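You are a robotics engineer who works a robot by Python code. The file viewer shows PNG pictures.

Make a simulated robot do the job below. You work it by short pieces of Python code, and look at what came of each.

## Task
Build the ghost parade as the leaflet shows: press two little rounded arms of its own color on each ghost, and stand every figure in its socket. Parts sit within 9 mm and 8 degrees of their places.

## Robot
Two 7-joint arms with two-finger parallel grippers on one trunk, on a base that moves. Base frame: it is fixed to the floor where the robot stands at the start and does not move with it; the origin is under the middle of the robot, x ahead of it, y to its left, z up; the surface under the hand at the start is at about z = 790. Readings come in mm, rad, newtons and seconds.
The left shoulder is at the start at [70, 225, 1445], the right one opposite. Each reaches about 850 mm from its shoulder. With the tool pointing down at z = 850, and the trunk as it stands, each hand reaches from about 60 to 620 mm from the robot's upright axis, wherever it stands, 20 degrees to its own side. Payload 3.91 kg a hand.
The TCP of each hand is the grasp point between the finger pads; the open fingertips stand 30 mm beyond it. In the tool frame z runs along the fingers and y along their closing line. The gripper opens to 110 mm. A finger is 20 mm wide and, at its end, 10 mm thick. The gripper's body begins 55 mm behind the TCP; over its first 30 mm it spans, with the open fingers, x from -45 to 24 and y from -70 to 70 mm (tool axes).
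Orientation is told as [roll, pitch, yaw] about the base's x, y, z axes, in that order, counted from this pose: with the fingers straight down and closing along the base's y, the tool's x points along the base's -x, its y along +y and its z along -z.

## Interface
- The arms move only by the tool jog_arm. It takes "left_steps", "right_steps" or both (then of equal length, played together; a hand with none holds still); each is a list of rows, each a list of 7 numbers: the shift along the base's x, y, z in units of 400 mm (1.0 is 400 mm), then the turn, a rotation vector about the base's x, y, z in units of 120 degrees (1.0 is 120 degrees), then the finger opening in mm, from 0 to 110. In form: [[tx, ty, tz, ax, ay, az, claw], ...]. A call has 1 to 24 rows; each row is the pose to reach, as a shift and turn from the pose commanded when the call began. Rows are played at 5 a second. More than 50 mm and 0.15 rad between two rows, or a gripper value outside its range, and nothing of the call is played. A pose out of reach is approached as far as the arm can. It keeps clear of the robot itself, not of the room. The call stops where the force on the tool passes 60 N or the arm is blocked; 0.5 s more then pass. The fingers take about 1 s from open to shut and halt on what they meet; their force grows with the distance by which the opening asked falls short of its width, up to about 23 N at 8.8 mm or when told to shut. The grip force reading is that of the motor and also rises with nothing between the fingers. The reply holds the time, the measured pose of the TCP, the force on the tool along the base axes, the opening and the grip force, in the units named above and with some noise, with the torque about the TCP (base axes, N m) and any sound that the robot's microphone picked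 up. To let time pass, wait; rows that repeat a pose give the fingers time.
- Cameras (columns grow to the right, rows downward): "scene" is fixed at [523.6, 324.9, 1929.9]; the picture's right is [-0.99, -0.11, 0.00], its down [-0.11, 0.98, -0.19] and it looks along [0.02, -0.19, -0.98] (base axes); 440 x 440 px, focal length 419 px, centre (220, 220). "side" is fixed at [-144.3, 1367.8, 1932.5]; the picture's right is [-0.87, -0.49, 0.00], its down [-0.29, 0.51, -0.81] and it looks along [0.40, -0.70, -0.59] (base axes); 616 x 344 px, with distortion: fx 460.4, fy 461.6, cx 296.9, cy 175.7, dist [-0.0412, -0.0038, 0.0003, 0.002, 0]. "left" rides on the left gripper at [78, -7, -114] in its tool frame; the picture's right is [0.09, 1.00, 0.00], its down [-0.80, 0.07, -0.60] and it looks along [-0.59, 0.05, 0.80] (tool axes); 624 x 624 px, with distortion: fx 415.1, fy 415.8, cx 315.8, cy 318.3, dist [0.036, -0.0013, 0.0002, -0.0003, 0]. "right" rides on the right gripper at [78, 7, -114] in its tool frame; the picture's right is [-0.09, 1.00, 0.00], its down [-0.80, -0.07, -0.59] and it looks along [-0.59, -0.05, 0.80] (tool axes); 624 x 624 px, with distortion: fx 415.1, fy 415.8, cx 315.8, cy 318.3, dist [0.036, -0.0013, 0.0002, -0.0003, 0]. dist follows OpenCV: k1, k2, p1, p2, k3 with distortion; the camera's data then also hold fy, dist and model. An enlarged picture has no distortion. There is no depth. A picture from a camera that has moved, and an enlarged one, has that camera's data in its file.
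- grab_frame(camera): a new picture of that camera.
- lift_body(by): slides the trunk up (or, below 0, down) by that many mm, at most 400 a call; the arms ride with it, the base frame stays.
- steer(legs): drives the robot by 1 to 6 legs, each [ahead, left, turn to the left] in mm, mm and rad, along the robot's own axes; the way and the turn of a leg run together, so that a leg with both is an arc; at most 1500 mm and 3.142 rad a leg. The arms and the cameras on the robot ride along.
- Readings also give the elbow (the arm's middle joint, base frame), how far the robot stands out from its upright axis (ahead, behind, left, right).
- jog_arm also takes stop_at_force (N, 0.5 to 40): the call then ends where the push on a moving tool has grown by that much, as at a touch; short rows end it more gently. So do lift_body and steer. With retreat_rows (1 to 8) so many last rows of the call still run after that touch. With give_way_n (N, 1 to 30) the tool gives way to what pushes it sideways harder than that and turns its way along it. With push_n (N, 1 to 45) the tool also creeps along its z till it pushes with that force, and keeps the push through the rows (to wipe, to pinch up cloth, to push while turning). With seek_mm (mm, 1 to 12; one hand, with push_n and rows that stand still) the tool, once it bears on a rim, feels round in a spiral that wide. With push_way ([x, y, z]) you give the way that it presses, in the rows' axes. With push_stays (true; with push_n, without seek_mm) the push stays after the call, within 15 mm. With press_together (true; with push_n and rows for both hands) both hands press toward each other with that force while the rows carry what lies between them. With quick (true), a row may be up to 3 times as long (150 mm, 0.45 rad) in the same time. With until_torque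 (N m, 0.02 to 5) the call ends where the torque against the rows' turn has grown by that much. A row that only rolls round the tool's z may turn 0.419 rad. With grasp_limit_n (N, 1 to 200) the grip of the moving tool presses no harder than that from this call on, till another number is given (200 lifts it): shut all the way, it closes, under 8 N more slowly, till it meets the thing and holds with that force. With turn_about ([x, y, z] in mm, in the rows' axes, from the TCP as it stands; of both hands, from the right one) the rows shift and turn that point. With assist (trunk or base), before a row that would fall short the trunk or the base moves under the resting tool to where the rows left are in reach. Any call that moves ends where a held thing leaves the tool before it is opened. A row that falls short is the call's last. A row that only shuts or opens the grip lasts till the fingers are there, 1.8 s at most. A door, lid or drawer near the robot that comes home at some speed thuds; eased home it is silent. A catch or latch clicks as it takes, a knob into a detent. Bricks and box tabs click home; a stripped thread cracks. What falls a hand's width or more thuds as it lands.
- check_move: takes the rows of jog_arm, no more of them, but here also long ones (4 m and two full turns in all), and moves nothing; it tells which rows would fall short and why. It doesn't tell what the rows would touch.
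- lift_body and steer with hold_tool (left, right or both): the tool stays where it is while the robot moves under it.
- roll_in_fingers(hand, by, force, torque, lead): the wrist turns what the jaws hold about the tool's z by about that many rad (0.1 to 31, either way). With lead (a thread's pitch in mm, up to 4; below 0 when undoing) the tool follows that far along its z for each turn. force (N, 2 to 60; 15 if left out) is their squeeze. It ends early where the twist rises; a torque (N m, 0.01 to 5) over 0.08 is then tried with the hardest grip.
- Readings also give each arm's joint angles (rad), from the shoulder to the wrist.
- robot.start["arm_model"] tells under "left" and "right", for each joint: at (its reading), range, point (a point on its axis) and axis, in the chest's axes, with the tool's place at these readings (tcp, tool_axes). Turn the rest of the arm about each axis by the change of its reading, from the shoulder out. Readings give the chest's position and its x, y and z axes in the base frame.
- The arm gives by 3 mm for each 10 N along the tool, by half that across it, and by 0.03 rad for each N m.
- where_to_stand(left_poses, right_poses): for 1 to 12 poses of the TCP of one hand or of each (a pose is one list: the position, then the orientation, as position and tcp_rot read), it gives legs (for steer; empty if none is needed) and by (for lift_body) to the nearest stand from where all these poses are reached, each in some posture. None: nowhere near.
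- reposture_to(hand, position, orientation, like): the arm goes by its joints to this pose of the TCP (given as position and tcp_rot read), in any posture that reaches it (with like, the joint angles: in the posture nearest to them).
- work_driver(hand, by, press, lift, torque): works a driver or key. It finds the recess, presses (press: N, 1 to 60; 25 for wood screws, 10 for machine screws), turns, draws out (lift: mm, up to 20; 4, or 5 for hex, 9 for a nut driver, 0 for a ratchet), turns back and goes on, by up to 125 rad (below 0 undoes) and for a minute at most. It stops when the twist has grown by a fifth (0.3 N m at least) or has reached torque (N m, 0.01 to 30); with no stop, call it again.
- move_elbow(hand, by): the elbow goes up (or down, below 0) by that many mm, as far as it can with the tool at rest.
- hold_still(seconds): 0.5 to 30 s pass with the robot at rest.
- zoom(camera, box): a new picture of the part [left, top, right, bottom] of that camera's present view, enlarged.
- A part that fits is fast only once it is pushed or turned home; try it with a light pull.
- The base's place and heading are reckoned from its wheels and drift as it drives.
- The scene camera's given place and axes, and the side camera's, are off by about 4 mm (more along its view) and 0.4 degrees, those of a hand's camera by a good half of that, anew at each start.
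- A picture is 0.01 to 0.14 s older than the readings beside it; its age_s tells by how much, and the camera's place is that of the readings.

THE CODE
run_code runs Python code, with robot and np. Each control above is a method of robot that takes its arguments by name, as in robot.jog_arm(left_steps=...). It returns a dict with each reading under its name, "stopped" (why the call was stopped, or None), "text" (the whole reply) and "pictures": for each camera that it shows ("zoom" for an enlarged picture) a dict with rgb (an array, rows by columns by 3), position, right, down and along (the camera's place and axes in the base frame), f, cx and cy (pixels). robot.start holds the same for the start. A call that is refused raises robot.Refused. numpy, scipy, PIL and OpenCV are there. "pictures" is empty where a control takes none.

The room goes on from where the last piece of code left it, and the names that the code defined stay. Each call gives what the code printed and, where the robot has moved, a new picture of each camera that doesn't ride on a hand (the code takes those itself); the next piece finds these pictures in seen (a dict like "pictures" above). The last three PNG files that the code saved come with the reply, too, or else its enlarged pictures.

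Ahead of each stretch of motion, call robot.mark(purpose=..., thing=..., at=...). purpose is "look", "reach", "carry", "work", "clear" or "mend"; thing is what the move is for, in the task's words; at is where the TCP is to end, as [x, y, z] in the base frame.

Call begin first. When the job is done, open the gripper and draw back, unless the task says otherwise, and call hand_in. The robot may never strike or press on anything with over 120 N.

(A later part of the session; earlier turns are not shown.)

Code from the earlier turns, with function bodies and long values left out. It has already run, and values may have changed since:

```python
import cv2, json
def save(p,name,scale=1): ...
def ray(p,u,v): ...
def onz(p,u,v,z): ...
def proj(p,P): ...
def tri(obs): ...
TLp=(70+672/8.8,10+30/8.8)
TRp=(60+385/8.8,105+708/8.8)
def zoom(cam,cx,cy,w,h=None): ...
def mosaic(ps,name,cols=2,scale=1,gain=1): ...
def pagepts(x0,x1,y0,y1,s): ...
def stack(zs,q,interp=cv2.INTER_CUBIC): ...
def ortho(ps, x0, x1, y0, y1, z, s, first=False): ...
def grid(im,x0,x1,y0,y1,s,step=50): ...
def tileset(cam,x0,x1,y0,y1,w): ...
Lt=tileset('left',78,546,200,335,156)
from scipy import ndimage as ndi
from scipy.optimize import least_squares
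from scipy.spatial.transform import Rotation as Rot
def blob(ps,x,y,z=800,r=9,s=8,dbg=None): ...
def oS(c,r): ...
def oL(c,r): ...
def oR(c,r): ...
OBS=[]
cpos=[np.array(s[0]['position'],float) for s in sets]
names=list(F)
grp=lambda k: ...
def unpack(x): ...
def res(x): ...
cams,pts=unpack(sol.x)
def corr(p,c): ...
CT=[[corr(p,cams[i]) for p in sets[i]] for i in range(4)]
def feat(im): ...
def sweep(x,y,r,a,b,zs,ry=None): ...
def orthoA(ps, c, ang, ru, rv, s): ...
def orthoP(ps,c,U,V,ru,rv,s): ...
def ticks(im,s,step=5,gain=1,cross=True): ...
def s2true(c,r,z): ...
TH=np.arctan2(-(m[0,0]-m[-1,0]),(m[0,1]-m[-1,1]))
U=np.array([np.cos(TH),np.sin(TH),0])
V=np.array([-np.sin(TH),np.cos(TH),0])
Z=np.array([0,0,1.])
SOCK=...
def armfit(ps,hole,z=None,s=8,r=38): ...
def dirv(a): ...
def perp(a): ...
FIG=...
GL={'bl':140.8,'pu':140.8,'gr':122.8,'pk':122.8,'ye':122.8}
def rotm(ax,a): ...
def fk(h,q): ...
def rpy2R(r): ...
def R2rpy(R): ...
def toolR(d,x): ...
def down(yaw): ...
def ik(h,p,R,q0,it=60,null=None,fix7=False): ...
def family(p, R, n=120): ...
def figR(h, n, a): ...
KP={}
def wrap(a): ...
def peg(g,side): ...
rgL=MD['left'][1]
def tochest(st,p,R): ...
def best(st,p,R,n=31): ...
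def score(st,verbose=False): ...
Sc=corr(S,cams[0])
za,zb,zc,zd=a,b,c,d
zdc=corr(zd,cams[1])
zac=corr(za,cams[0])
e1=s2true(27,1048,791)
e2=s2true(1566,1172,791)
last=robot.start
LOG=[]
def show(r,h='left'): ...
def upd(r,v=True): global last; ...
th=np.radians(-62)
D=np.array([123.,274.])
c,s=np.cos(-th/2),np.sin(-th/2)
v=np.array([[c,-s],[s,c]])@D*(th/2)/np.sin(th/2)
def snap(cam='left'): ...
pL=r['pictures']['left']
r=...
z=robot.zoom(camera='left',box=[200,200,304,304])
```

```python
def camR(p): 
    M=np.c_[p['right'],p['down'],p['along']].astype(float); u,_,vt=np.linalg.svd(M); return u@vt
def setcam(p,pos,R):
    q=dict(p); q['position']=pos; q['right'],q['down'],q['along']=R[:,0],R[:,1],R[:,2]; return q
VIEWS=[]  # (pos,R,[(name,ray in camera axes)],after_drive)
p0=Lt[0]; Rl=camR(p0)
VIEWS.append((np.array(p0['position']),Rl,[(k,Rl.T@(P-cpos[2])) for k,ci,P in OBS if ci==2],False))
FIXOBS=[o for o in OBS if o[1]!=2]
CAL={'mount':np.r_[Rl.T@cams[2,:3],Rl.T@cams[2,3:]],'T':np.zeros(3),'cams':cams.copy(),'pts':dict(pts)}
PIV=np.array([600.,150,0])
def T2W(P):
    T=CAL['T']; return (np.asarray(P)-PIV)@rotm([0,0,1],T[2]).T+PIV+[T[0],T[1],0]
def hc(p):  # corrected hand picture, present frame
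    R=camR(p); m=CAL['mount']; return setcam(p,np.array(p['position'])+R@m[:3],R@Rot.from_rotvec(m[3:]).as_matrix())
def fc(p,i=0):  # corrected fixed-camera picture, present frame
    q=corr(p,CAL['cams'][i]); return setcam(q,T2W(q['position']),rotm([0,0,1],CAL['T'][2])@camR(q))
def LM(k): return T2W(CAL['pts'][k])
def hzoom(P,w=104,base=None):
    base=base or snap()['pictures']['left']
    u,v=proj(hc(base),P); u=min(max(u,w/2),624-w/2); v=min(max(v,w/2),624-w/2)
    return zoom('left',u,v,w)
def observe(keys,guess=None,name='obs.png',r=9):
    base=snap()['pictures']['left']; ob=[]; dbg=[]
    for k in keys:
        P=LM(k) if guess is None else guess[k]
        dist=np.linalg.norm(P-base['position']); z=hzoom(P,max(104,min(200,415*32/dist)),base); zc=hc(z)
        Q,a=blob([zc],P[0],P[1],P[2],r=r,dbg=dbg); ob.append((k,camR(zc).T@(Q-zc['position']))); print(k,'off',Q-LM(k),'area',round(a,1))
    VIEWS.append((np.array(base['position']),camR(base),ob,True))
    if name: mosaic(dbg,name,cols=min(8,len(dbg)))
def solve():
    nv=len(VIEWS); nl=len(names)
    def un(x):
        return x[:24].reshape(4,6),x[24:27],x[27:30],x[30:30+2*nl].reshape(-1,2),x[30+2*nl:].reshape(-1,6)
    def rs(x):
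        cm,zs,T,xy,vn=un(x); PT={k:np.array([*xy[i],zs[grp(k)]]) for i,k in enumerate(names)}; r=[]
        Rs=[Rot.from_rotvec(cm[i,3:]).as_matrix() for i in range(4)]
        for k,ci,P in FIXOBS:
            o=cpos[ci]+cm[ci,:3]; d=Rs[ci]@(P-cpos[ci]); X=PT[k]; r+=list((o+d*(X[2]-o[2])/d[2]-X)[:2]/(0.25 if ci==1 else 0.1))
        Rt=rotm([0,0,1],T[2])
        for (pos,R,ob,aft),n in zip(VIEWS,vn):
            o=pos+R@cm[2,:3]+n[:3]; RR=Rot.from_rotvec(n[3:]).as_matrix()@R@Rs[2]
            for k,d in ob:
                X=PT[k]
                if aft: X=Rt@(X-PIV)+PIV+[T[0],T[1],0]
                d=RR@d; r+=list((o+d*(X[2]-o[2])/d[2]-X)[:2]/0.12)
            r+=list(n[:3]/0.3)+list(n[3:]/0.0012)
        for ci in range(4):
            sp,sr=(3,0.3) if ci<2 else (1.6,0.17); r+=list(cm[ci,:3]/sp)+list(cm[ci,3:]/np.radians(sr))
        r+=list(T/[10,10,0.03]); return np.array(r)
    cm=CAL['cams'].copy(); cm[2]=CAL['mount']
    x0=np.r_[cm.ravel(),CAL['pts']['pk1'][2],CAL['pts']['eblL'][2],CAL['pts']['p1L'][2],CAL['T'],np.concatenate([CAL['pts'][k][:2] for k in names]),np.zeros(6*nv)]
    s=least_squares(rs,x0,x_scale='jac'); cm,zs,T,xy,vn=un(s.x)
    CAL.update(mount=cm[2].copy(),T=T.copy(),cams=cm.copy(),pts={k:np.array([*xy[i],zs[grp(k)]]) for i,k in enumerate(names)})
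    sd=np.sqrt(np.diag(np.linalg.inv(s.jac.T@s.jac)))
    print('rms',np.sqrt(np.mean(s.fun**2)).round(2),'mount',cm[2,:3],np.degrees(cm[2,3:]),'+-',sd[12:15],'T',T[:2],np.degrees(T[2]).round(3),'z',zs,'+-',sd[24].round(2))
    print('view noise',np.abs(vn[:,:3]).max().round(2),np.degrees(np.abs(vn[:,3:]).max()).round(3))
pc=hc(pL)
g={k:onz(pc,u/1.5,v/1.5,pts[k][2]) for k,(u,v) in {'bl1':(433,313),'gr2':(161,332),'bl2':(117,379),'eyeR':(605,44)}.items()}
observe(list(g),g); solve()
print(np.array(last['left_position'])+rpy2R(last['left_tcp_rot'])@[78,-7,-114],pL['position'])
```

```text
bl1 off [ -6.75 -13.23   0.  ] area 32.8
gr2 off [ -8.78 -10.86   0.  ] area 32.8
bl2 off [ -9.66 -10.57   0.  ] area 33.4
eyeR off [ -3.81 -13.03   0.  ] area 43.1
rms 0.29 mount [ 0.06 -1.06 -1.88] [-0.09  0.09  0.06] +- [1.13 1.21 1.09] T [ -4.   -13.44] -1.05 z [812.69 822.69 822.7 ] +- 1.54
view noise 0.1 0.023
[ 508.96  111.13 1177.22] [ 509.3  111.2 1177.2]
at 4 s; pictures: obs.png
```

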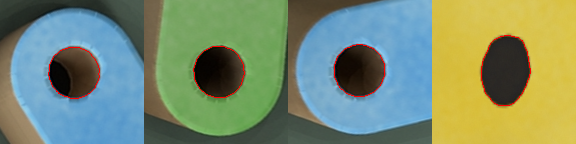

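```python
def W(P):
    # a point measured in the first scene fit -> present frame
    P=np.asarray(P,float); d=Rot.from_rotvec(cams[0,3:]).inv().apply(P-cpos[0]-cams[0,:3]); c=CAL['cams'][0]
    d=Rot.from_rotvec(c[3:]).apply(d); o=cpos[0]+c[:3]; z=P[2]+CAL['pts']['pk1'][2]-pts['pk1'][2]
    return T2W(o+d*(z-o[2])/d[2])
def WA(a):
    d=W(np.array([650,150,820])+100*dirv(a))-W(np.array([650,150,820])-100*dirv(a)); return np.arctan2(d[1],d[0])
def cur(r=None):
    r=r or last; return np.array(r['left_position'],float),rpy2R(r['left_tcp_rot'])
def chest(r=None):
    r=r or last; return np.array(r['chest position'],float),np.array(r['chest axes'],float).T
def famW(p,R,dz=0,n=61):
    c,A=chest(); c=c+[0,0,dz]; return [(q,A@E+c) for q,E in family(A.T@(p-c),A.T@R,n)]
def margin(q): return min((q-rgL[:,0]).min(),(rgL[:,1]-q).min())
def pfam(p,R,dz=0,n=41):
    for q,E in famW(p,R,dz,n): print('  ',q,E.round(),round(margin(q),2))
def graspfig(f,L,a,clear=1.0):
    e,hd=FIG[f]; e=W(e); h=dirv(WA(hd)); R=figR(h,Z,a)
    # lowest finger corner 'clear' above the figure's underside; middle of the finger's end at L from the tab's end
    tip=e+L*h; tip[2]=e[2]-8+clear+10*np.sin(a)
    return tip-30*R[:,2],R
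aB=np.radians(20); pg,Rg=graspfig('bat',85,aB); print(pg,np.degrees(R2rpy(Rg)))
DZ=-150
ph=pg+[0,0,55]; print('grasp'); pfam(pg,Rg,DZ); print('hover'); pfam(ph,Rg,DZ)
THW=WA(TH); UW=dirv(THW); VW=perp(THW)
Rs=figR(Z,-UW,aB); ps=W(SOCK['bat'])+Z*(85-24)-30*Rs[:,2]; print('sock',ps); pfam(ps,Rs,DZ)
```

```text
[ 519.83 -181.05  835.29] [ 0.   20.   80.03]
grasp
   [ 0.36  0.03  0.01  1.25 -0.8  -1.24 -3.  ] [ 418.  205. 1021.] 0.0
   [ 0.39  0.09 -0.05  1.23 -0.9  -1.18 -2.85] [ 436.  206. 1026.] 0.15
   [ 0.43  0.16 -0.14  1.21 -0.98 -1.1  -2.7 ] [ 456.  207. 1033.] 0.3
   [ 0.48  0.24 -0.26  1.19 -1.04 -1.01 -2.55] [ 479.  207. 1043.] 0.42
   [ 0.54  0.32 -0.42  1.18 -1.07 -0.89 -2.4 ] [ 504.  207. 1057.] 0.39
   [ 0.62  0.41 -0.62  1.18 -1.08 -0.75 -2.25] [ 530.  205. 1077.] 0.39
   [ 0.73  0.49 -0.85  1.19 -1.05 -0.6  -2.1 ] [ 554.  200. 1101.] 0.42
   [ 0.87  0.55 -1.11  1.2  -0.99 -0.45 -1.95] [ 574.  191. 1131.] 0.47
   [ 1.03  0.59 -1.39  1.23 -0.91 -0.31 -1.8 ] [ 588.  180. 1163.] 0.55
   [ 1.19  0.59 -1.67  1.25 -0.82 -0.19 -1.65] [ 595.  165. 1195.] 0.65
   [ 1.34  0.56 -1.93  1.28 -0.7  -0.08 -1.5 ] [ 596.  148. 1227.] 0.63
   [ 1.47  0.5  -2.17  1.3  -0.58 -0.   -1.35] [ 589.  130. 1256.] 0.39
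   [ 1.58  0.42 -2.39  1.32 -0.44  0.06 -1.2 ] [ 577.  112. 1281.] 0.18
   [ 0.39 -0.38  0.24  1.28  0.7  -1.27  1.65] [ 314.  152. 1043.] 0.02
   [ 0.36 -0.34  0.19  1.3   0.57 -1.31  1.8 ] [ 320.  163. 1035.] 0.06
   [ 0.33 -0.3   0.16  1.32  0.43 -1.33  1.95] [ 326.  172. 1029.] 0.1
   [ 0.31 -0.27  0.15  1.33  0.29 -1.34  2.1 ] [ 332.  181. 1025.] 0.13
   [ 0.3  -0.24  0.13  1.34  0.14 -1.35  2.25] [ 339.  187. 1021.] 0.16
   [ 0.29 -0.2   0.13  1.35 -0.   -1.35  2.4 ] [ 347.  193. 1018.] 0.2
   [ 0.29 -0.17  0.12  1.34 -0.15 -1.35  2.55] [ 355.  197. 1017.] 0.23
   [ 0.3  -0.14  0.11  1.33 -0.3  -1.34  2.7 ] [ 365.  200. 1016.] 0.26
   [ 0.31 -0.1   0.1   1.32 -0.44 -1.33  2.85] [ 376.  202. 1016.] 0.15
   [ 0.32 -0.06  0.08  1.3  -0.58 -1.3   3.  ] [ 389.  204. 1016.] 0.0
hover
   [ 0.38 -0.09  0.16  1.38 -0.92 -1.44 -3.  ] [ 391.  185. 1024.] 0.0
   [ 0.41 -0.05  0.14  1.34 -1.05 -1.41 -2.85] [ 405.  184. 1027.] 0.15
   [ 0.44  0.01  0.09  1.31 -1.16 -1.36 -2.7 ] [ 421.  184. 1031.] 0.3
   [ 0.47  0.08  0.01  1.28 -1.25 -1.28 -2.55] [ 442.  186. 1037.] 0.21
   [ 0.51  0.17 -0.11  1.27 -1.31 -1.16 -2.4 ] [ 468.  189. 1045.] 0.16
   [ 0.57  0.28 -0.29  1.26 -1.32 -1.01 -2.25] [ 499.  194. 1060.] 0.15
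   [ 0.66  0.41 -0.52  1.27 -1.29 -0.82 -2.1 ] [ 533.  198. 1083.] 0.18
   [ 0.79  0.53 -0.81  1.3  -1.22 -0.62 -1.95] [ 566.  197. 1117.] 0.25
   [ 0.97  0.61 -1.14  1.33 -1.12 -0.43 -1.8 ] [ 591.  191. 1157.] 0.35
   [ 1.18  0.65 -1.47  1.36 -1.   -0.26 -1.65] [ 605.  179. 1200.] 0.47
   [ 1.38  0.63 -1.8   1.39 -0.86 -0.13 -1.5 ] [ 609.  165. 1241.] 0.61
   [ 1.55  0.58 -2.09  1.42 -0.71 -0.02 -1.35] [ 604.  147. 1280.] 0.48
   [ 1.69  0.49 -2.33  1.44 -0.55  0.07 -1.2 ] [ 591.  129. 1313.] 0.23
   [ 1.8   0.39 -2.54  1.46 -0.39  0.12 -1.05] [ 571.  110. 1340.] 0.02
   [ 0.47 -0.36  0.13  1.33  1.11 -1.38  1.35] [ 327.  136. 1052.] 0.04
   [ 0.43 -0.32  0.08  1.36  0.99 -1.43  1.5 ] [ 331.  148. 1043.] 0.08
   [ 0.39 -0.29  0.06  1.39  0.85 -1.45  1.65] [ 335.  158. 1036.] 0.11
   [ 0.36 -0.27  0.05  1.42  0.7  -1.47  1.8 ] [ 337.  167. 1031.] 0.13
   [ 0.34 -0.25  0.05  1.44  0.54 -1.48  1.95] [ 339.  175. 1027.] 0.15
   [ 0.32 -0.23  0.06  1.46  0.38 -1.49  2.1 ] [ 342.  181. 1024.] 0.17
   [ 0.31 -0.22  0.07  1.47  0.21 -1.5   2.25] [ 344.  186. 1022.] 0.18
   [ 0.3  -0.21  0.09  1.48  0.03 -1.5   2.4 ] [ 347.  189. 1020.] 0.19
   [ 0.3  -0.19  0.11  1.48 -0.14 -1.5   2.55] [ 351.  191. 1019.] 0.21
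   [ 0.31 -0.18  0.14  1.47 -0.31 -1.49  2.7 ] [ 356.  191. 1019.] 0.22
   [ 0.32 -0.16  0.15  1.45 -0.48 -1.49  2.85] [ 363.  190. 1020.] 0.15
   [ 0.34 -0.14  0.17  1.43 -0.64 -1.48  3.  ] [ 371.  189. 1021.] 0.0
sock [ 656.71 -213.02  910.04]
   [ 1.22 -0.06 -2.08  0.43 -1.17 -0.96 -3.  ] [ 447.   49. 1183.] 0.0
   [ 1.22 -0.16 -2.38  0.34 -1.22 -0.67 -2.85] [ 420.   42. 1180.] 0.15
   [ 0.82 -0.35  0.19  0.42  1.17  0.14  0.15] [ 363.   70. 1116.] 0.05
   [ 0.84 -0.31 -0.03  0.33  1.23 -0.06  0.3 ] [ 373.   69. 1118.] 0.09
   [ 0.83 -0.26 -0.32  0.29  1.24 -0.31  0.45] [ 380.   72. 1115.] 0.14
   [ 0.81 -0.18 -0.68  0.33  1.23 -0.63  0.6 ] [ 393.   83. 1103.] 0.22
   [ 0.8  -0.08 -0.99  0.42  1.18 -0.93  0.75] [ 416.   97. 1094.] 0.29
   [ 0.81  0.01 -1.21  0.52  1.1  -1.14  0.9 ] [ 441.  107. 1093.] 0.37
   [ 0.84  0.09 -1.36  0.61  0.99 -1.28  1.05] [ 463.  113. 1097.] 0.48
   [ 0.87  0.16 -1.45  0.69  0.86 -1.37  1.2 ] [ 481.  118. 1104.] 0.56
   [ 0.9   0.2  -1.5   0.76  0.73 -1.43  1.35] [ 495.  121. 1111.] 0.58
   [ 0.93  0.24 -1.53  0.81  0.57 -1.47  1.5 ] [ 507.  124. 1117.] 0.54
   [ 0.95  0.27 -1.55  0.85  0.42 -1.49  1.65] [ 515.  125. 1124.] 0.52
   [ 0.97  0.29 -1.55  0.88  0.25 -1.51  1.8 ] [ 521.  125. 1129.] 0.5
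   [ 0.99  0.3  -1.55  0.9   0.08 -1.51  1.95] [ 525.  124. 1134.] 0.49
   [ 1.01  0.3  -1.55  0.9  -0.08 -1.51  2.1 ] [ 526.  122. 1139.] 0.49
   [ 1.03  0.29 -1.55  0.88 -0.25 -1.51  2.25] [ 526.  117. 1144.] 0.5
   [ 1.05  0.27 -1.55  0.85 -0.42 -1.49  2.4 ] [ 523.  111. 1149.] 0.52
   [ 1.08  0.24 -1.57  0.81 -0.57 -1.47  2.55] [ 518.  104. 1154.] 0.45
   [ 1.11  0.21 -1.6   0.76 -0.72 -1.43  2.7 ] [ 511.   94. 1160.] 0.3
   [ 1.14  0.16 -1.65  0.69 -0.86 -1.37  2.85] [ 501.   83. 1167.] 0.15
   [ 1.17  0.1  -1.74  0.61 -0.99 -1.28  3.  ] [ 487.   71. 1174.] 0.0
at 4 s; pictures: none, as the robot has not moved
```

```python
def fkW(q,r=None,dz=0):
    c,A=chest(r); c=c+[0,0,dz]; p,R,P,_=fk('left',q); return A@p+c,A@R,P@A.T+c
fm=famW(ph,Rg,DZ,121); qh=min(fm,key=lambda t:abs(t[0][6]-2.6))[0]; print(qh)
q0=np.array(last['left_joint angles'])
for t in np.linspace(0,1,11):
    p,R,P=fkW(q0+t*(qh-q0)); print(p.round(),'tip',(p+30*R[:,2]).round(),'cam',(p+R@[90,0,-120]).round(),'J5',P[4].round(),'elb',P[3].round())
```

```text
[ 0.31 -0.19  0.12  1.47 -0.2  -1.5   2.6 ]
[ 548.   47. 1065.] tip [ 548.   47. 1035.] cam [ 506.  127. 1185.] J5 [ 570.   41. 1327.] elb [ 643.  314. 1367.]
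[ 521.  -41. 1081.] tip [ 520.  -48. 1051.] cam [ 475.   62. 1179.] J5 [ 552.   12. 1333.] elb [ 633.  286. 1341.]
[ 494. -118. 1109.] tip [ 494. -132. 1082.] cam [ 441.   -1. 1186.] J5 [ 537.  -12. 1339.] elb [ 619.  261. 1315.]
[ 476. -181. 1145.] tip [ 476. -199. 1121.] cam [ 411.  -60. 1204.] J5 [ 525.  -31. 1343.] elb [ 598.  239. 1288.]
[ 472. -228. 1180.] tip [ 472. -249. 1159.] cam [ 390. -113. 1231.] J5 [ 518.  -46. 1344.] elb [ 573.  222. 1261.]
[ 482. -258. 1205.] tip [ 484. -281. 1186.] cam [ 384. -158. 1260.] J5 [ 515.  -57. 1339.] elb [ 544.  208. 1237.]
[ 503. -272. 1213.] tip [ 507. -295. 1194.] cam [ 395. -194. 1283.] J5 [ 515.  -64. 1328.] elb [ 510.  198. 1215.]
[ 527. -270. 1198.] tip [ 533. -291. 1177.] cam [ 421. -220. 1292.] J5 [ 517.  -67. 1309.] elb [ 474.  192. 1197.]
[ 544. -253. 1160.] tip [ 550. -272. 1137.] cam [ 455. -235. 1280.] J5 [ 518.  -66. 1281.] elb [ 435.  189. 1183.]
[ 544. -223. 1105.] tip [ 547. -238. 1079.] cam [ 489. -237. 1244.] J5 [ 515.  -60. 1246.] elb [ 395.  189. 1174.]
[ 521. -182. 1042.] tip [ 519. -192. 1014.] cam [ 513. -224. 1185.] J5 [ 505.  -50. 1203.] elb [ 353.  190. 1169.]
at 4 s; pictures: none, as the robot has not moved
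```

```python
robot.mark(purpose='reach',thing='bat',at=[float(x) for x in pg])
r=upd(robot.reposture_to(hand='left',position=[float(x) for x in ph-[0,0,DZ]],orientation=[float(x) for x in R2rpy(Rg)],like=[float(x) for x in qh]))
pA=snap()['pictures']['left']; save(pA,'a.png',1.5)
for k in names: print(k,proj(hc(pA),LM(k)).round(),end='; ')
```

```text
Traceback (most recent call last):
  File "code24", line 3, in <module>
    r=upd(robot.reposture_to(hand='left',position=[float(x) for x in ph-[0,0,DZ]],orientation=[float(x) for x in R2rpy(Rg)],like=[float(x) for x in qh]))
          ~~~~~~~~~~~~~~~~~~^^^^^^^^^^^^^^^^^^^^^^^^^^^^^^^^^^^^^^^^^^^^^^^^^^^^^^^^^^^^^^^^^^^^^^^^^^^^^^^^^^^^^^^^^^^^^^^^^^^^^^^^^^^^^^^^^^^^^^^^^^^^
Refused: it found no way there; nothing moved
at 4 s; pictures: scene, side
```

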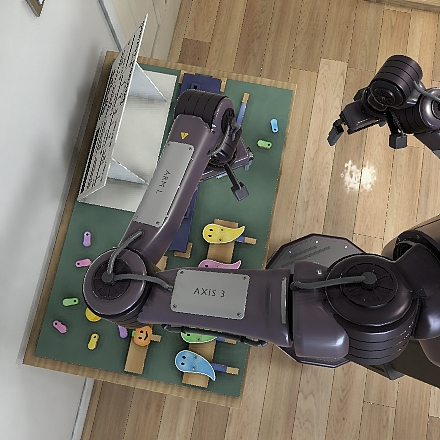

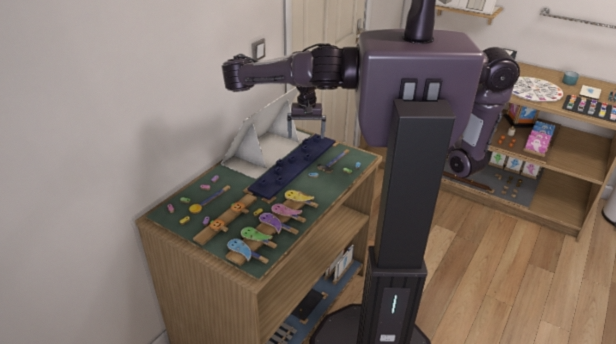

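```python
def rows_of(poses,ops,ref=None):
    p0,R0_=ref or cur(); out=[]; prev=np.zeros(3)
    for (p,R),o in zip(poses,ops):
        rv=Rot.from_matrix(R@R0_.T).as_rotvec(); n=np.linalg.norm(rv)
        if n>1e-6:
            alt=rv*(1-2*np.pi/n)
            if np.linalg.norm(alt-prev)<np.linalg.norm(rv-prev): rv=alt
        prev=rv; out.append([float(x) for x in np.r_[(p-p0)/400,rv/np.radians(120),o]])
    return out
def chk(poses):
    r=robot.check_move(left_steps=rows_of(poses,[50]*len(poses))); print(r['text'])
J=[fkW(q0+t*(qh-q0))[:2] for t in np.linspace(0.1,1,10)]
up=np.array([0,0,-DZ])
chk(J+[(pg+up,Rg)])
chk(J+[(pg+up,Rg),(pg+up+[0,0,100],Rg),(ps+up+[0,0,50],Rs),(ps+up,Rs)])
chk([(ph+up,Rg),(pg+up,Rg)])
pm,Rm=graspfig('moon',85,aB); print('moon',pm); pfam(pm+[0,0,55],Rm,DZ)
for q7 in (2.0,2.3,2.6,2.9):
    qq=min(fm,key=lambda t:abs(t[0][6]-q7))[0]; P=np.array([fkW(q0+t*(qq-q0))[0] for t in np.linspace(0,1,21)])
    Ln=P[0]+np.linspace(0,1,21)[:,None]*(P[-1]-P[0]); print(qq,np.linalg.norm(P-Ln,axis=1).max().round(),np.linalg.norm(P[:,None]-Ln[None],axis=2).min(1).max().round())
```

```text
every row is in reach
left hand would fall short: row 12 (row 12: the arm would meet the robot's body; short by 41.0 mm and 0.0 rad; another posture of the arm reaches the last pose; with assist the robot looks for a place from which the rows are in reach)
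left hand would fall short: row 1, 2 (row 1: joint 5, 7 at its end (1 is at the shoulder); short by 148.0 mm and 1.623 rad; another posture of the arm reaches the last pose; with assist the robot looks for a place from which the rows are in reach)
moon [834.25 296.91 835.29]
   [-0.49  1.15  0.58  1.05 -1.37 -0.   -3.  ] [ 582.  472. 1186.] 0.0
   [ 2.65  2.   -2.56  1.05 -1.37 -0.   -3.  ] [ 582.  472. 1186.] 0.0
   [-0.77  1.28  0.56  1.13 -1.17  0.24 -2.85] [ 592.  480. 1228.] 0.15
   [ 1.99  1.76 -2.42  1.19 -0.98  0.41 -2.7 ] [ 601.  477. 1263.] 0.14
   [ 1.35  1.71 -1.97  1.24 -0.78  0.51 -2.55] [ 608.  469. 1292.] 0.45
   [ 0.58  1.71 -1.37  1.28 -0.58  0.59 -2.4 ] [ 615.  456. 1315.] 0.6
   [ 0.07  1.76 -1.01  1.31 -0.38  0.63 -2.25] [ 621.  440. 1334.] 0.75
   [ 2.89  1.32  2.29  1.33 -0.17  0.66 -2.1 ] [ 627.  421. 1348.] 0.07
   [-0.25  1.82 -0.85  1.33 -0.17  0.66 -2.1 ] [ 627.  421. 1348.] 0.75
   [ 2.67  1.26  2.37  1.33  0.03  0.66 -1.95] [ 633.  400. 1357.] 0.19
   [-0.47  1.88 -0.77  1.33  0.03  0.66 -1.95] [ 633.  400. 1357.] 0.68
   [ 2.48  1.2   2.41  1.32  0.24  0.65 -1.8 ] [ 638.  378. 1361.] 0.16
   [-0.66  1.94 -0.73  1.32  0.24  0.65 -1.8 ] [ 638.  378. 1361.] 0.49
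   [ 2.31  1.14  2.42  1.3   0.45  0.62 -1.65] [ 643.  354. 1360.] 0.14
   [-0.83  2.   -0.72  1.3   0.45  0.62 -1.65] [ 643.  354. 1360.] 0.32
   [ 2.15  1.07  2.42  1.27  0.65  0.56 -1.5 ] [ 647.  329. 1353.] 0.15
   [-1.    2.07 -0.72  1.27  0.65  0.56 -1.5 ] [ 647.  329. 1353.] 0.16
   [ 1.98  1.01  2.39  1.23  0.85  0.48 -1.35] [ 649.  303. 1340.] 0.17
   [ 1.82  0.93  2.34  1.17  1.04  0.36 -1.2 ] [ 650.  278. 1321.] 0.23
   [ 1.63  0.85  2.25  1.1   1.24  0.17 -1.05] [ 647.  252. 1293.] 0.23
   [ 1.41  0.75  2.09  1.01  1.44 -0.11 -0.9 ] [ 639.  231. 1251.] 0.03
   [ 0.29  0.49  0.97  1.13  1.16 -1.97  0.3 ] [ 528.  307. 1051.] 0.04
   [ 0.3   0.44  1.04  1.2   0.97 -1.93  0.45] [ 519.  298. 1045.] 0.08
   [ 0.32  0.39  1.11  1.25  0.77 -1.9   0.6 ] [ 511.  289. 1040.] 0.11
   [ 0.33  0.36  1.17  1.29  0.57 -1.88  0.75] [ 505.  281. 1038.] 0.13
   [ 0.35  0.33  1.24  1.31  0.37 -1.87  0.9 ] [ 501.  273. 1036.] 0.14
   [ 0.38  0.32  1.3   1.33  0.16 -1.86  1.05] [ 500.  266. 1037.] 0.15
   [ 0.4   0.31  1.36  1.33 -0.05 -1.86  1.2 ] [ 501.  260. 1038.] 0.15
   [ 0.43  0.31  1.43  1.32 -0.25 -1.86  1.35] [ 504.  255. 1041.] 0.14
   [ 0.46  0.32  1.49  1.3  -0.46 -1.87  1.5 ] [ 509.  251. 1046.] 0.14
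   [ 0.49  0.34  1.55  1.27 -0.66 -1.89  1.65] [ 517.  249. 1051.] 0.12
   [ 0.52  0.37  1.61  1.23 -0.86 -1.91  1.8 ] [ 526.  248. 1058.] 0.1
   [ 0.56  0.4   1.67  1.17 -1.06 -1.94  1.95] [ 536.  249. 1065.] 0.07
   [ 0.59  0.44  1.73  1.1  -1.25 -1.99  2.1 ] [ 548.  250. 1075.] 0.02
[ 0.33 -0.24  0.05  1.45  0.49 -1.49  2.  ] 301.0 243.0
[ 0.31 -0.22  0.08  1.48  0.15 -1.5   2.3 ] 274.0 217.0
[ 0.31 -0.19  0.12  1.47 -0.2  -1.5   2.6 ] 250.0 194.0
[ 0.33 -0.16  0.16  1.45 -0.53 -1.48  2.9 ] 225.0 171.0
at 4 s; pictures: scene, side
```

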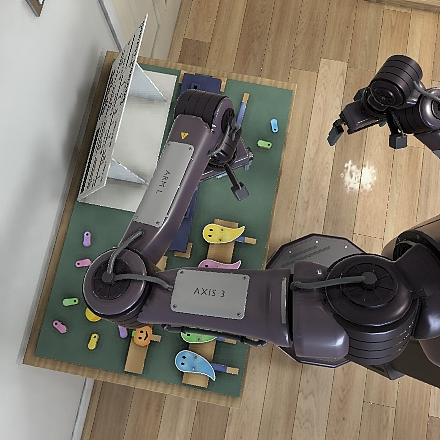

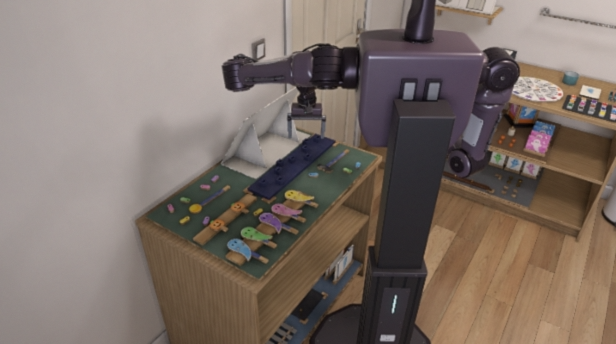

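```python
def slerp(Ra,Rb,t): return Rot.from_rotvec(t*Rot.from_matrix(Rb@Ra.T).as_rotvec()).as_matrix()@Ra
ph=pg+[0,0,40]
fm=famW(ph,Rg,DZ,121); qh=min(fm,key=lambda t:abs(t[0][6]-2.8))[0]
ts=np.linspace(0.1,1,10); J=[fkW(q0+t*(qh-q0))[:2] for t in ts]; pc0,Rc0=cur()
def variant(k,kr=1):
    out=[]
    for t,(p,R) in zip(ts,J):
        ln=pc0+t*(ph+up-pc0); Rl=slerp(Rc0,Rg,t); out.append((ln+k*(p-ln),slerp(Rl,R,kr)))
    out[-1]=(ph+up,Rg); return out
tail=[(pg+up,Rg),(pg+up+[0,0,30],Rg),((pg+ps)/2+up+[0,0,70],slerp(Rg,Rs,0.5)),(ps+up+[0,0,45],Rs),(ps+up,Rs)]
for k,kr in((1,1),(0.6,1),(0.3,1),(0,1),(0.6,0.7),(0.3,0.7),(0.3,0.4),(0,0)):
    print(k,kr,end=' '); chk(variant(k,kr)+tail)
```

```text
1 1 every row is in reach
0.6 1 every row is in reach
0.3 1 every row is in reach
0 1 every row is in reach
0.6 0.7 every row is in reach
0.3 0.7 every row is in reach
0.3 0.4 left hand would fall short: row 6, 7 (row 6: joint 5, 7 at its end (1 is at the shoulder); short by 21.0 mm and 0.279 rad; another posture of the arm reaches the last pose; with assist the robot looks for a place from which the rows are in reach)
0 0 left hand would fall short: row 4, 5, 6, 7, 8, 9, 10, 11, 12, 13, 14 (row 4: joint 5, 7 at its end (1 is at the shoulder); short by 10.0 mm and 0.122 rad; another posture of the arm reaches the last pose; with assist the robot looks for a place from which the rows are in reach)
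at 4 s; pictures: scene, side
```

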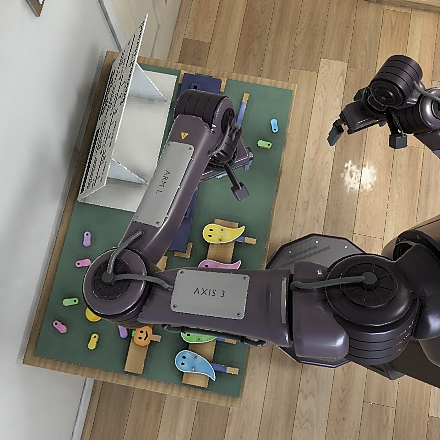

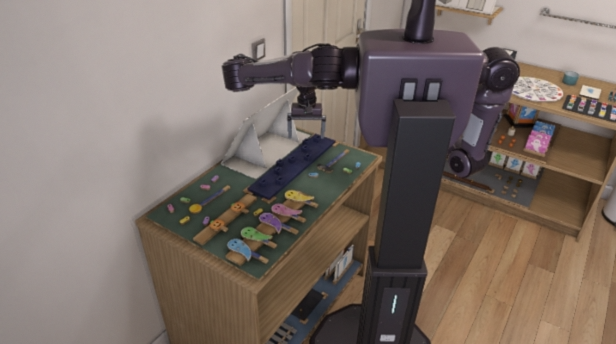

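```python
def mlen(a,b,vp,vr): return max(np.linalg.norm(a[0]-b[0])/vp,np.linalg.norm(Rot.from_matrix(a[1]@b[1].T).as_rotvec())/vr)
def plan(wps,vp=46,vr=0.142,blend=0.6,ramp=2.0,start=None,nmin=2):
    wps=[start or cur()]+list(wps); P=[wps[0][0]]; Q=[Rot.from_matrix(wps[0][1]).as_quat()]
    for a,b in zip(wps[:-1],wps[1:]):
        n=max(2,int(np.ceil(mlen(a,b,vp,vr)*20)))
        for t in np.arange(1,n+1)/n:
            P.append(a[0]+t*(b[0]-a[0])); q=Rot.from_matrix(slerp(a[1],b[1],t)).as_quat(); Q.append(q if q@Q[-1]>0 else -q)
    X=np.c_[np.array(P),np.array(Q)]
    if blend>0 and len(wps)>2:
        m=min(len(X)-1,int(blend*20*3)); Xp=np.vstack([2*X[0]-X[m:0:-1],X,2*X[-1]-X[-2:-m-2:-1]])
        X=ndi.gaussian_filter1d(Xp,blend*20,axis=0,truncate=m/(blend*20))[m:-m]
    X[:,3:]/=np.linalg.norm(X[:,3:],axis=1)[:,None]
    Rr=Rot.from_quat(X[:,3:]); ds=np.maximum(np.linalg.norm(np.diff(X[:,:3],axis=0),axis=1)/vp,(Rr[1:]*Rr[:-1].inv()).magnitude()/vr)
    s=np.r_[0,np.cumsum(ds)]; Stot=s[-1]
    def prof(N,rp):
        t=(np.arange(N*20)+0.5)/20; v=np.minimum(1,np.minimum(t,N-t)/max(rp,1e-6)); return np.cumsum(v)[19::20]/20
    N=nmin
    while prof(N,ramp)[-1]<Stot: N+=1
    if 24<N<=26 and prof(24,0.5)[-1]>=Stot:
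        N=24
        while prof(24,ramp)[-1]<Stot: ramp-=0.1
    u=prof(N,ramp); u=u/u[-1]*Stot; out=[]
    for x in u:
        v=np.array([np.interp(x,s,X[:,i]) for i in range(7)]); out.append((v[:3],Rot.from_quat(v[3:]).as_matrix()))
    out[-1]=wps[-1]; return out
OPEN=[110.]
def run(poses,op=None,ops=None,check=True,v=True,**kw):
    if ops is None: ops=[OPEN[0] if op is None else op]*len(poses)
    if check:
        idx=sorted(set(np.linspace(0,len(poses)-1,min(24,len(poses))).round().astype(int)))
        t=robot.check_move(left_steps=rows_of([poses[i] for i in idx],[50]*len(idx)))['text']
        if 'every row' not in t: print(t); raise RuntimeError('not in reach')
    nc=int(np.ceil(len(poses)/24)); k=int(np.ceil(len(poses)/nc))
    for i in range(0,len(poses),k):
        r=upd(robot.jog_arm(left_steps=rows_of(poses[i:i+k],ops[i:i+k]),**kw),v); OPEN[0]=float(ops[i:i+k][-1])
        if r['stopped']: break
    if v: p,R=cur(); print('   err',(p-poses[-1][0]).round(2),np.degrees(Rot.from_matrix(R@poses[-1][1].T).as_rotvec()).round(2),len(poses),'rows')
    return r
def lift(by):
    return upd(robot.lift_body(by=float(by)))
def mark(pu,th,at): robot.mark(purpose=pu,thing=th,at=[round(float(x),1) for x in at])
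ps_=plan(variant(0.1,0.9)); print(len(ps_))
mark('reach','bat',pg)
r=run(ps_,op=40)
pA=snap()['pictures']['left']; save(pA,'a.png',1.5)
for k in names: print(k,proj(hc(pA),LM(k)).round(),end='; ')
```

```text
23
t 8.5 stop None p [ 518.8 -181.7 1026.2] rpy [-0.2 19.8 79.9] F [-0.4, -0.5, -0.1] M [0.03, 0.0, -0.04] open 40.6 grip 0.1
   q [ 0.3  -0.15  0.14  1.44 -0.49 -1.45  2.88] elbow [364.3, 195.6, 1167.6] chest [122.3, 266.6, 1444.4]
   >> left joints allow a turn about the tool's z of: [6.283, -0.175]
   err [-1.03 -0.65  0.91] [ 0.19 -0.25 -0.02] 23 rows
pk1 [ -1. 781.]; gr1 [ 19. 740.]; pk2 [-11. 678.]; pu1 [-23. 620.]; ye1 [ 93. 782.]; pu2 [142. 754.]; ye2 [250. 671.]; bl1 [276. 413.]; gr2 [417. 295.]; bl2 [433. 238.]; eblL [291. 793.]; eblR [291. 784.]; egrL [290. 751.]; egrR [290. 741.]; epuL [294. 688.]; epuR [294. 678.]; epkL [299. 642.]; epkR [299. 631.]; eyeL [292. 570.]; eyeR [292. 558.]; p1L [189. 775.]; p1R [188. 765.]; p2L [181. 701.]; p2R [180. 691.];
at 9 s; pictures: scene, side, a.png
```

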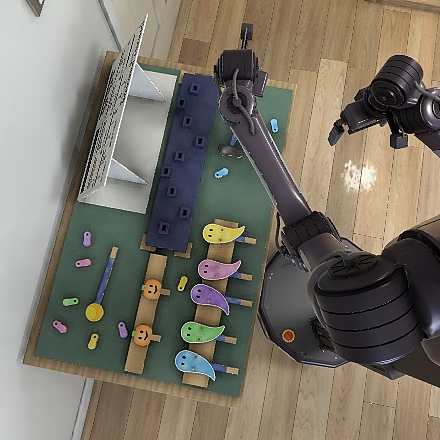

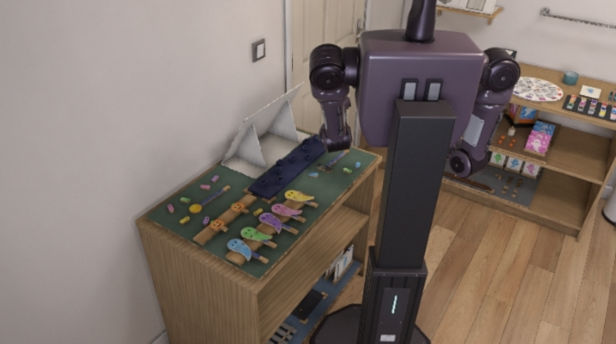

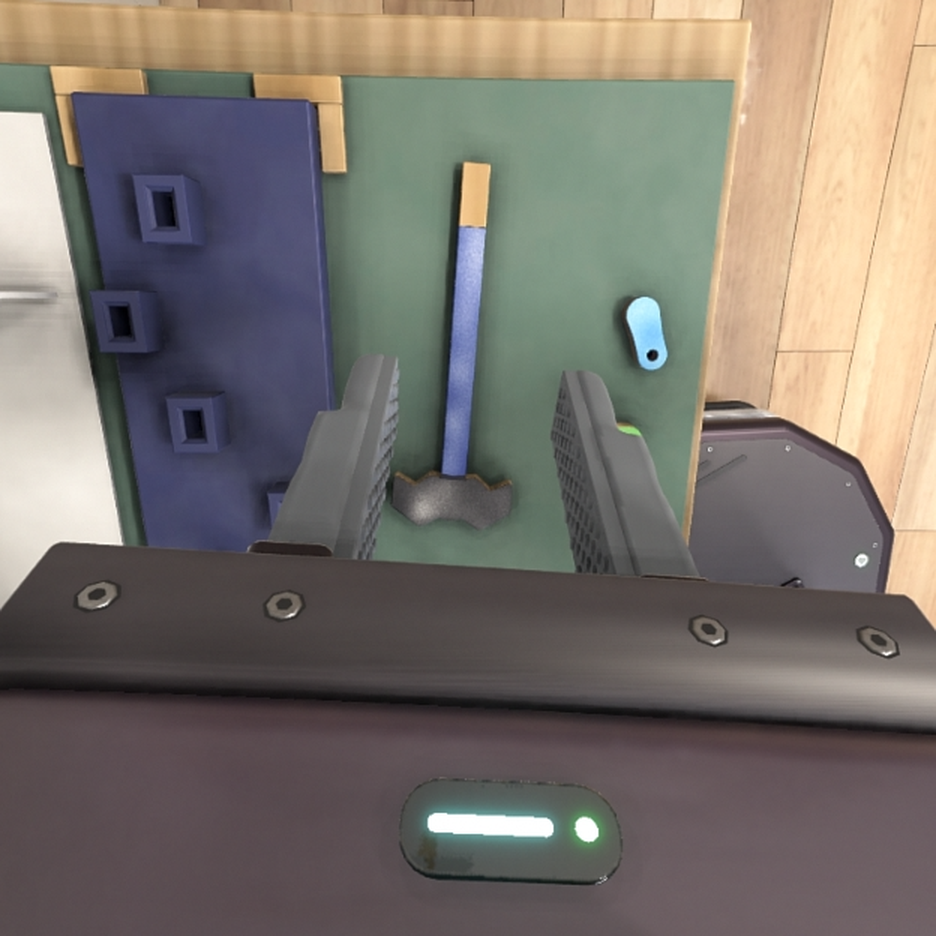

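```python
def rect(hu,hv,u0=0,v0=0): return [((u0-hu,v0-hv),(u0-hu,v0+hv)),((u0+hu,v0-hv),(u0+hu,v0+hv)),((u0-hu,v0-hv),(u0+hu,v0-hv)),((u0-hu,v0+hv),(u0+hu,v0+hv))]
def segpts(segs,step=0.5,trim=1.0):
    P=[];N=[]
    for a,b in segs:
        a=np.array(a,float); b=np.array(b,float); L=np.linalg.norm(b-a); t=(b-a)/L
        for s in np.arange(trim,L-trim+1e-6,step): P.append(a+s*t); N.append([-t[1],t[0]])
    return np.array(P),np.array(N)
def circpts(u0,v0,r,a0=0,a1=360,step=0.5):
    a=np.radians(np.linspace(a0,a1,int(np.radians(a1-a0)*r/step),endpoint=False)); N=np.c_[np.cos(a),np.sin(a)]; return N*r+[u0,v0],N
def cat(*l): return np.vstack([x[0] for x in l]),np.vstack([x[1] for x in l])
from scipy.optimize import minimize
def edgefit(ps,c,Uv,Vv,PN,rng=3,rot=0,s=10,sig=0.25,dbg=None,gain=1,pad=5):
    P,N=PN; ru=np.abs(P[:,0]).max()+rng+pad; rv=np.abs(P[:,1]).max()+rng+pad; ru=np.ceil(ru); rv=np.ceil(rv)
    im=orthoP(ps,c,Uv,Vv,ru,rv,s); f=np.log(im.astype(np.float32)+15)
    gu=-ndi.gaussian_filter(f,(sig*s,sig*s,0),order=(1,0,0)); gv=-ndi.gaussian_filter(f,(sig*s,sig*s,0),order=(0,1,0))
    def tf(x):
        cs,sn=np.cos(x[2]),np.sin(x[2]); M=np.array([[cs,-sn],[sn,cs]]); return P@M.T+x[:2],N@M.T
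    def sc(x):
        Q,M=tf(x); co=[(ru-Q[:,0])*s-0.5,(rv-Q[:,1])*s-0.5]
        g=np.stack([ndi.map_coordinates(gu[...,k],co,order=1)*M[:,0]+ndi.map_coordinates(gv[...,k],co,order=1)*M[:,1] for k in range(3)],1)
        return np.sqrt(np.linalg.norm(g,axis=1)).mean()
    g=np.arange(-rng,rng+0.01,0.3); rots=[0] if rot==0 else np.linspace(-rot,rot,5)
    b=max(((sc(np.array([a,b_,t])),a,b_,t) for a in g for b_ in g for t in rots))
    if rot: x=minimize(lambda x:-sc(x*[1,1,0.05]),[b[1],b[2],b[3]/0.05],method='Nelder-Mead',options=dict(initial_simplex=np.array([b[1],b[2],b[3]/0.05])+np.r_[np.zeros((1,3)),0.2*np.eye(3)],xatol=0.01,fatol=1e-6)).x*[1,1,0.05]
    else: x=np.r_[minimize(lambda x:-sc(np.r_[x,0]),b[1:3],method='Nelder-Mead',options=dict(initial_simplex=np.array(b[1:3])+np.r_[np.zeros((1,2)),0.2*np.eye(2)],xatol=0.01,fatol=1e-6)).x,0]
    if dbg is not None:
        d=np.ascontiguousarray(np.clip(im*float(gain),0,255).astype(np.uint8))
        for q in tf(x)[0][::2]: cv2.circle(d,(int((rv-q[1])*s),int((ru-q[0])*s)),1,(255,0,0),-1)
        dbg.append(d)
    return np.asarray(c)+x[0]*Uv+x[1]*Vv,x,sc(x)
SOCKPN=segpts(rect(11.2,14.2)+rect(6.4,9.4))
dbg=[]
for k in SOCK:
    for ci in (0,1):
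        if ci==1 and k in('p2','pu','bat','gr'): continue
        Q,x,s_=edgefit(CT[ci],SOCK[k],U,V,SOCKPN,rng=1.5,dbg=dbg,gain=2,sig=0.3 if ci==0 else 0.5,pad=2); print(k,ci,x[:2])
        d=Rot.from_rotvec(cams[ci,3:]).inv().apply(Q-cpos[ci]-cams[ci,:3]); FIXOBS.append(('s_'+k,ci,cpos[ci]+d)) if ci==0 else None
for k in('gr','bat','pu'):
    P=W(SOCK[k]); z=hzoom(P,104); Q,x,s_=edgefit([hc(z)],P,UW,VW,SOCKPN,rng=2.5,dbg=dbg,gain=2,pad=1); print('hand',k,x[:2])
mosaic(dbg,'a.png',cols=6,scale=0.8)
```

```text
pk 0 [ 0.05 -0.15]
pk 1 [ 1.05 -2.06]
p1 0 [-0.05 -0.25]
p1 1 [ 1.25 -2.15]
bl 0 [-0.05 -0.12]
bl 1 [ 1.45 -2.45]
moon 0 [-0.05 -0.06]
moon 1 [ 1.35 -2.35]
ye 0 [0.15 0.25]
ye 1 [ 1.75 -2.65]
p2 0 [-0.05  0.25]
pu 0 [-0.05  0.35]
bat 0 [-0.15  0.19]
gr 0 [-0.05  0.47]
hand gr [-0.95 -0.25]
hand bat [-0.85 -0.05]
hand pu [-1.05  0.15]
at 9 s; pictures: a.png
```

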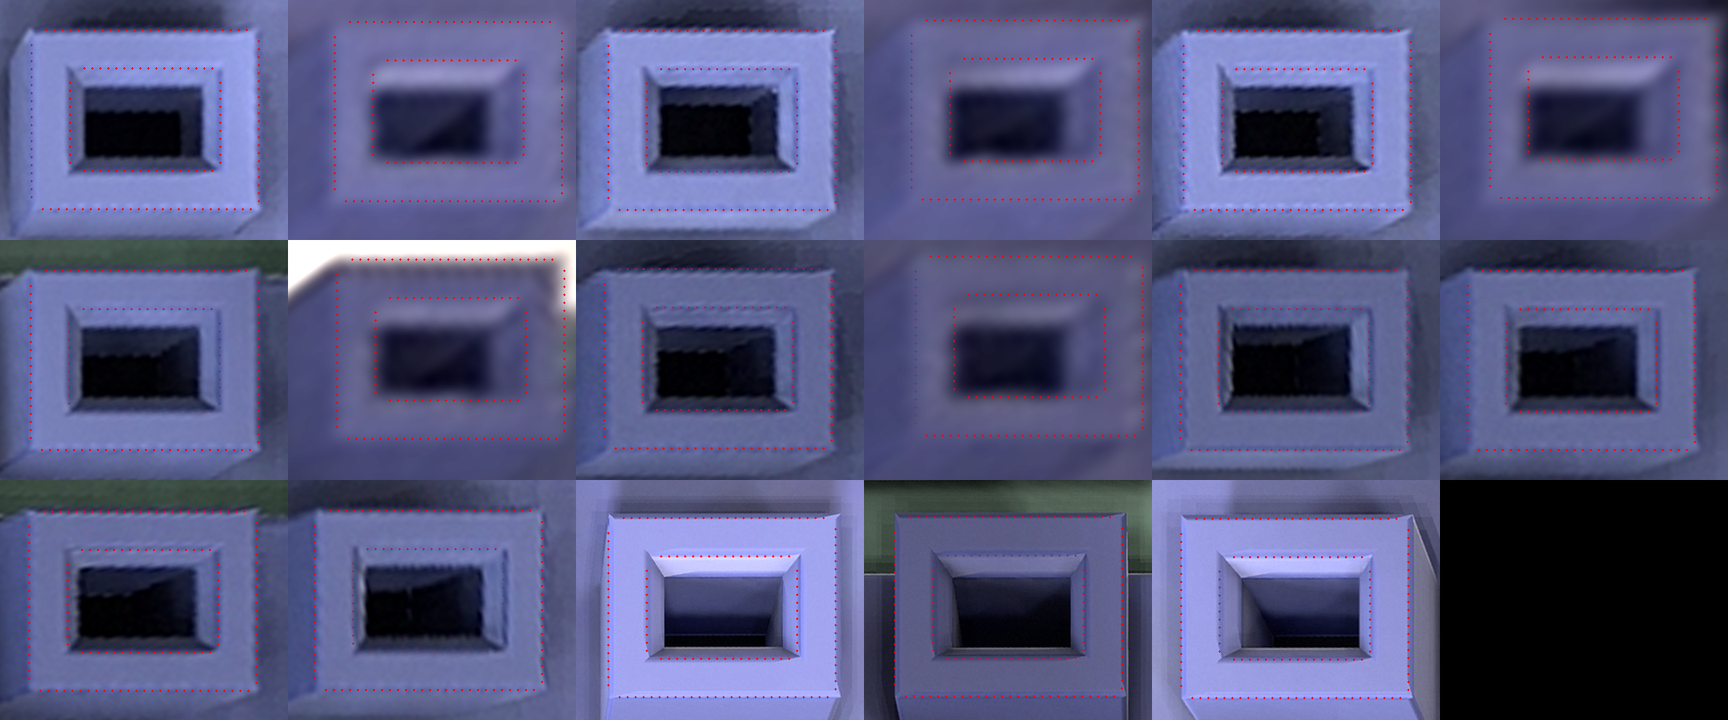

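```python
SOCKPN=segpts(rect(11.4,14.4)+rect(6.4,9.4))
FIXOBS=[o for o in FIXOBS if not o[0].startswith('s_')]
for k in SOCK:
    Q,x,s_=edgefit(CT[0],SOCK[k],U,V,SOCKPN,rng=1.0,sig=0.3,pad=2)
    d=Rot.from_rotvec(cams[0,3:]).inv().apply(Q-cpos[0]-cams[0,:3]); FIXOBS.append(('s_'+k,0,cpos[0]+d))
    if 's_'+k not in names: names.append('s_'+k)
    CAL['pts']['s_'+k]=Q+[0,0,0.3]
grp=lambda k: 3 if k[:2]=='s_' else (1 if k[0]=='e' else (2 if k[:2] in('p1','p2') else 0))
def observe(keys,name='obs.png',r=9,add=True):
    base=snap()['pictures']['left']; ob=[]; dbg=[]; out={}
    for k in keys:
        P=LM(k); dist=np.linalg.norm(P-base['position'])
        if k[:2]=='s_':
            zc=hc(hzoom(P,max(104,min(260,415*48/dist)),base)); d=[]; Q,x,s_=edgefit([zc],P,UW,VW,SOCKPN,rng=2,dbg=d,gain=2,pad=1); dbg.append(cv2.resize(d[0],(144,144))); a=s_*100
        else:
            zc=hc(hzoom(P,max(104,min(200,415*32/dist)),base)); Q,a=blob([zc],P[0],P[1],P[2],r=r,dbg=dbg)
        ob.append((k,camR(zc).T@(Q-zc['position']))); out[k]=Q; print(k,'off',Q-LM(k),'area',round(a,1))
    if add: VIEWS.append((np.array(base['position']),camR(base),ob,True))
    if name: mosaic(dbg,name,cols=min(8,len(dbg)))
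    return out
def solve():
    nv=len(VIEWS); nl=len(names); ix={k:i for i,k in enumerate(names)}; G=np.array([grp(k) for k in names])
    fi=np.array([ix[k] for k,ci,P in FIXOBS]); fcam=np.array([ci for k,ci,P in FIXOBS]); fd=np.array([P-cpos[ci] for k,ci,P in FIXOBS]); fo=np.array(cpos)[fcam]; fs=np.where(fcam==1,0.25,0.12)[:,None]
    vi=np.array([j for j,v in enumerate(VIEWS) for o in v[2]]); li=np.array([ix[o[0]] for v in VIEWS for o in v[2]]); vd=np.array([o[1] for v in VIEWS for o in v[2]])
    vp=np.array([v[0] for v in VIEWS]); vR=np.array([v[1] for v in VIEWS]); va=np.array([v[3] for v in VIEWS])
    def un(x): return x[:24].reshape(4,6),x[24:28],x[28:31],x[31:31+2*nl].reshape(-1,2),x[31+2*nl:].reshape(-1,6)
    def rs(x):
        cm,zs,T,xy,vn=un(x); PT=np.c_[xy,zs[G]]; Rs=Rot.from_rotvec(cm[:,3:]).as_matrix()
        o=fo+cm[fcam,:3]; d=np.einsum('nij,nj->ni',Rs[fcam],fd); X=PT[fi]
        r1=(o+d*((X[:,2]-o[:,2])/d[:,2])[:,None]-X)[:,:2]/fs
        O=vp+vR@cm[2,:3]+vn[:,:3]; RR=Rot.from_rotvec(vn[:,3:]).as_matrix()@vR@Rs[2]
        X=PT[li]; X=np.where(va[vi][:,None],(X-PIV)@rotm([0,0,1],T[2]).T+PIV+[T[0],T[1],0],X)
        o=O[vi]; d=np.einsum('nij,nj->ni',RR[vi],vd); r2=(o+d*((X[:,2]-o[:,2])/d[:,2])[:,None]-X)[:,:2]/0.12
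        pr=cm/np.array([[3]*3+[np.radians(0.3)]*3]*2+[[1.6]*3+[np.radians(0.17)]*3]*2)
        return np.r_[r1.ravel(),r2.ravel(),(vn/([0.3]*3+[0.0012]*3)).ravel(),pr.ravel(),T/[10,10,0.03],(zs[3]-zs[0]-26)/1.5]
    cm=CAL['cams'].copy(); cm[2]=CAL['mount']
    x0=np.r_[cm.ravel(),[CAL['pts'][k][2] for k in('pk1','eblL','p1L','s_ye')],CAL['T'],np.concatenate([CAL['pts'][k][:2] for k in names]),np.zeros(6*nv)]
    s=least_squares(rs,x0,x_scale='jac'); cm,zs,T,xy,vn=un(s.x)
    CAL.update(mount=cm[2].copy(),T=T.copy(),cams=cm.copy(),pts={k:np.array([*xy[i],zs[grp(k)]]) for i,k in enumerate(names)})
    sd=np.sqrt(np.diag(np.linalg.inv(s.jac.T@s.jac)))
    print('rms',np.sqrt(np.mean(s.fun**2)).round(2),'mount',cm[2,:3],np.degrees(cm[2,3:]),'+-',sd[12:15],'T',T[:2],np.degrees(T[2]).round(3),'z',zs,'+-',sd[24].round(2))
    print('view noise',np.abs(vn[:,:3]).max().round(2),np.degrees(np.abs(vn[:,3:]).max()).round(3))
    global THW,UW,VW
    THW=WA(TH); UW=dirv(THW); VW=perp(THW)
observe(['s_gr','s_bat','s_pu','bl2']); solve()
r=lift(-150)
pA=snap()['pictures']['left']; save(pA,'a.png',1.5)
for k in names:
    uv=proj(hc(pA),LM(k))
    if 10<uv[0]<614 and 10<uv[1]<370: print(k,uv.round(),end='; ')
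```

```text
s_gr off [-0.72 -0.68  0.  ] area 24.0
s_bat off [-0.82 -0.72  0.  ] area 21.6
s_pu off [-0.98 -0.22  0.  ] area 21.7
bl2 off [-1.52 -0.89  0.  ] area 33.5
rms 0.3 mount [-0.48 -1.05 -1.77] [-0.14  0.05  0.07] +- [0.59 0.92 0.97] T [ -4.83 -13.49] -1.036 z [813.06 823.01 823.05 840.05] +- 1.47
view noise 0.13 0.026
t 10.9 stop None p [ 519.4 -181.7  876.6] rpy [ 0.2 19.8 79.9] F [0.4, 0.7, 0.2] M [0.03, 0.01, -0.01] open 40.6 grip 0.1
   q [ 0.3  -0.15  0.14  1.44 -0.48 -1.46  2.86] elbow [365.2, 196.1, 1020.4] chest [123.5, 267.0, 1295.8]
gr2 [494. 361.]; bl2 [527. 269.];
at 11 s; pictures: scene, side, obs.png, a.png
```

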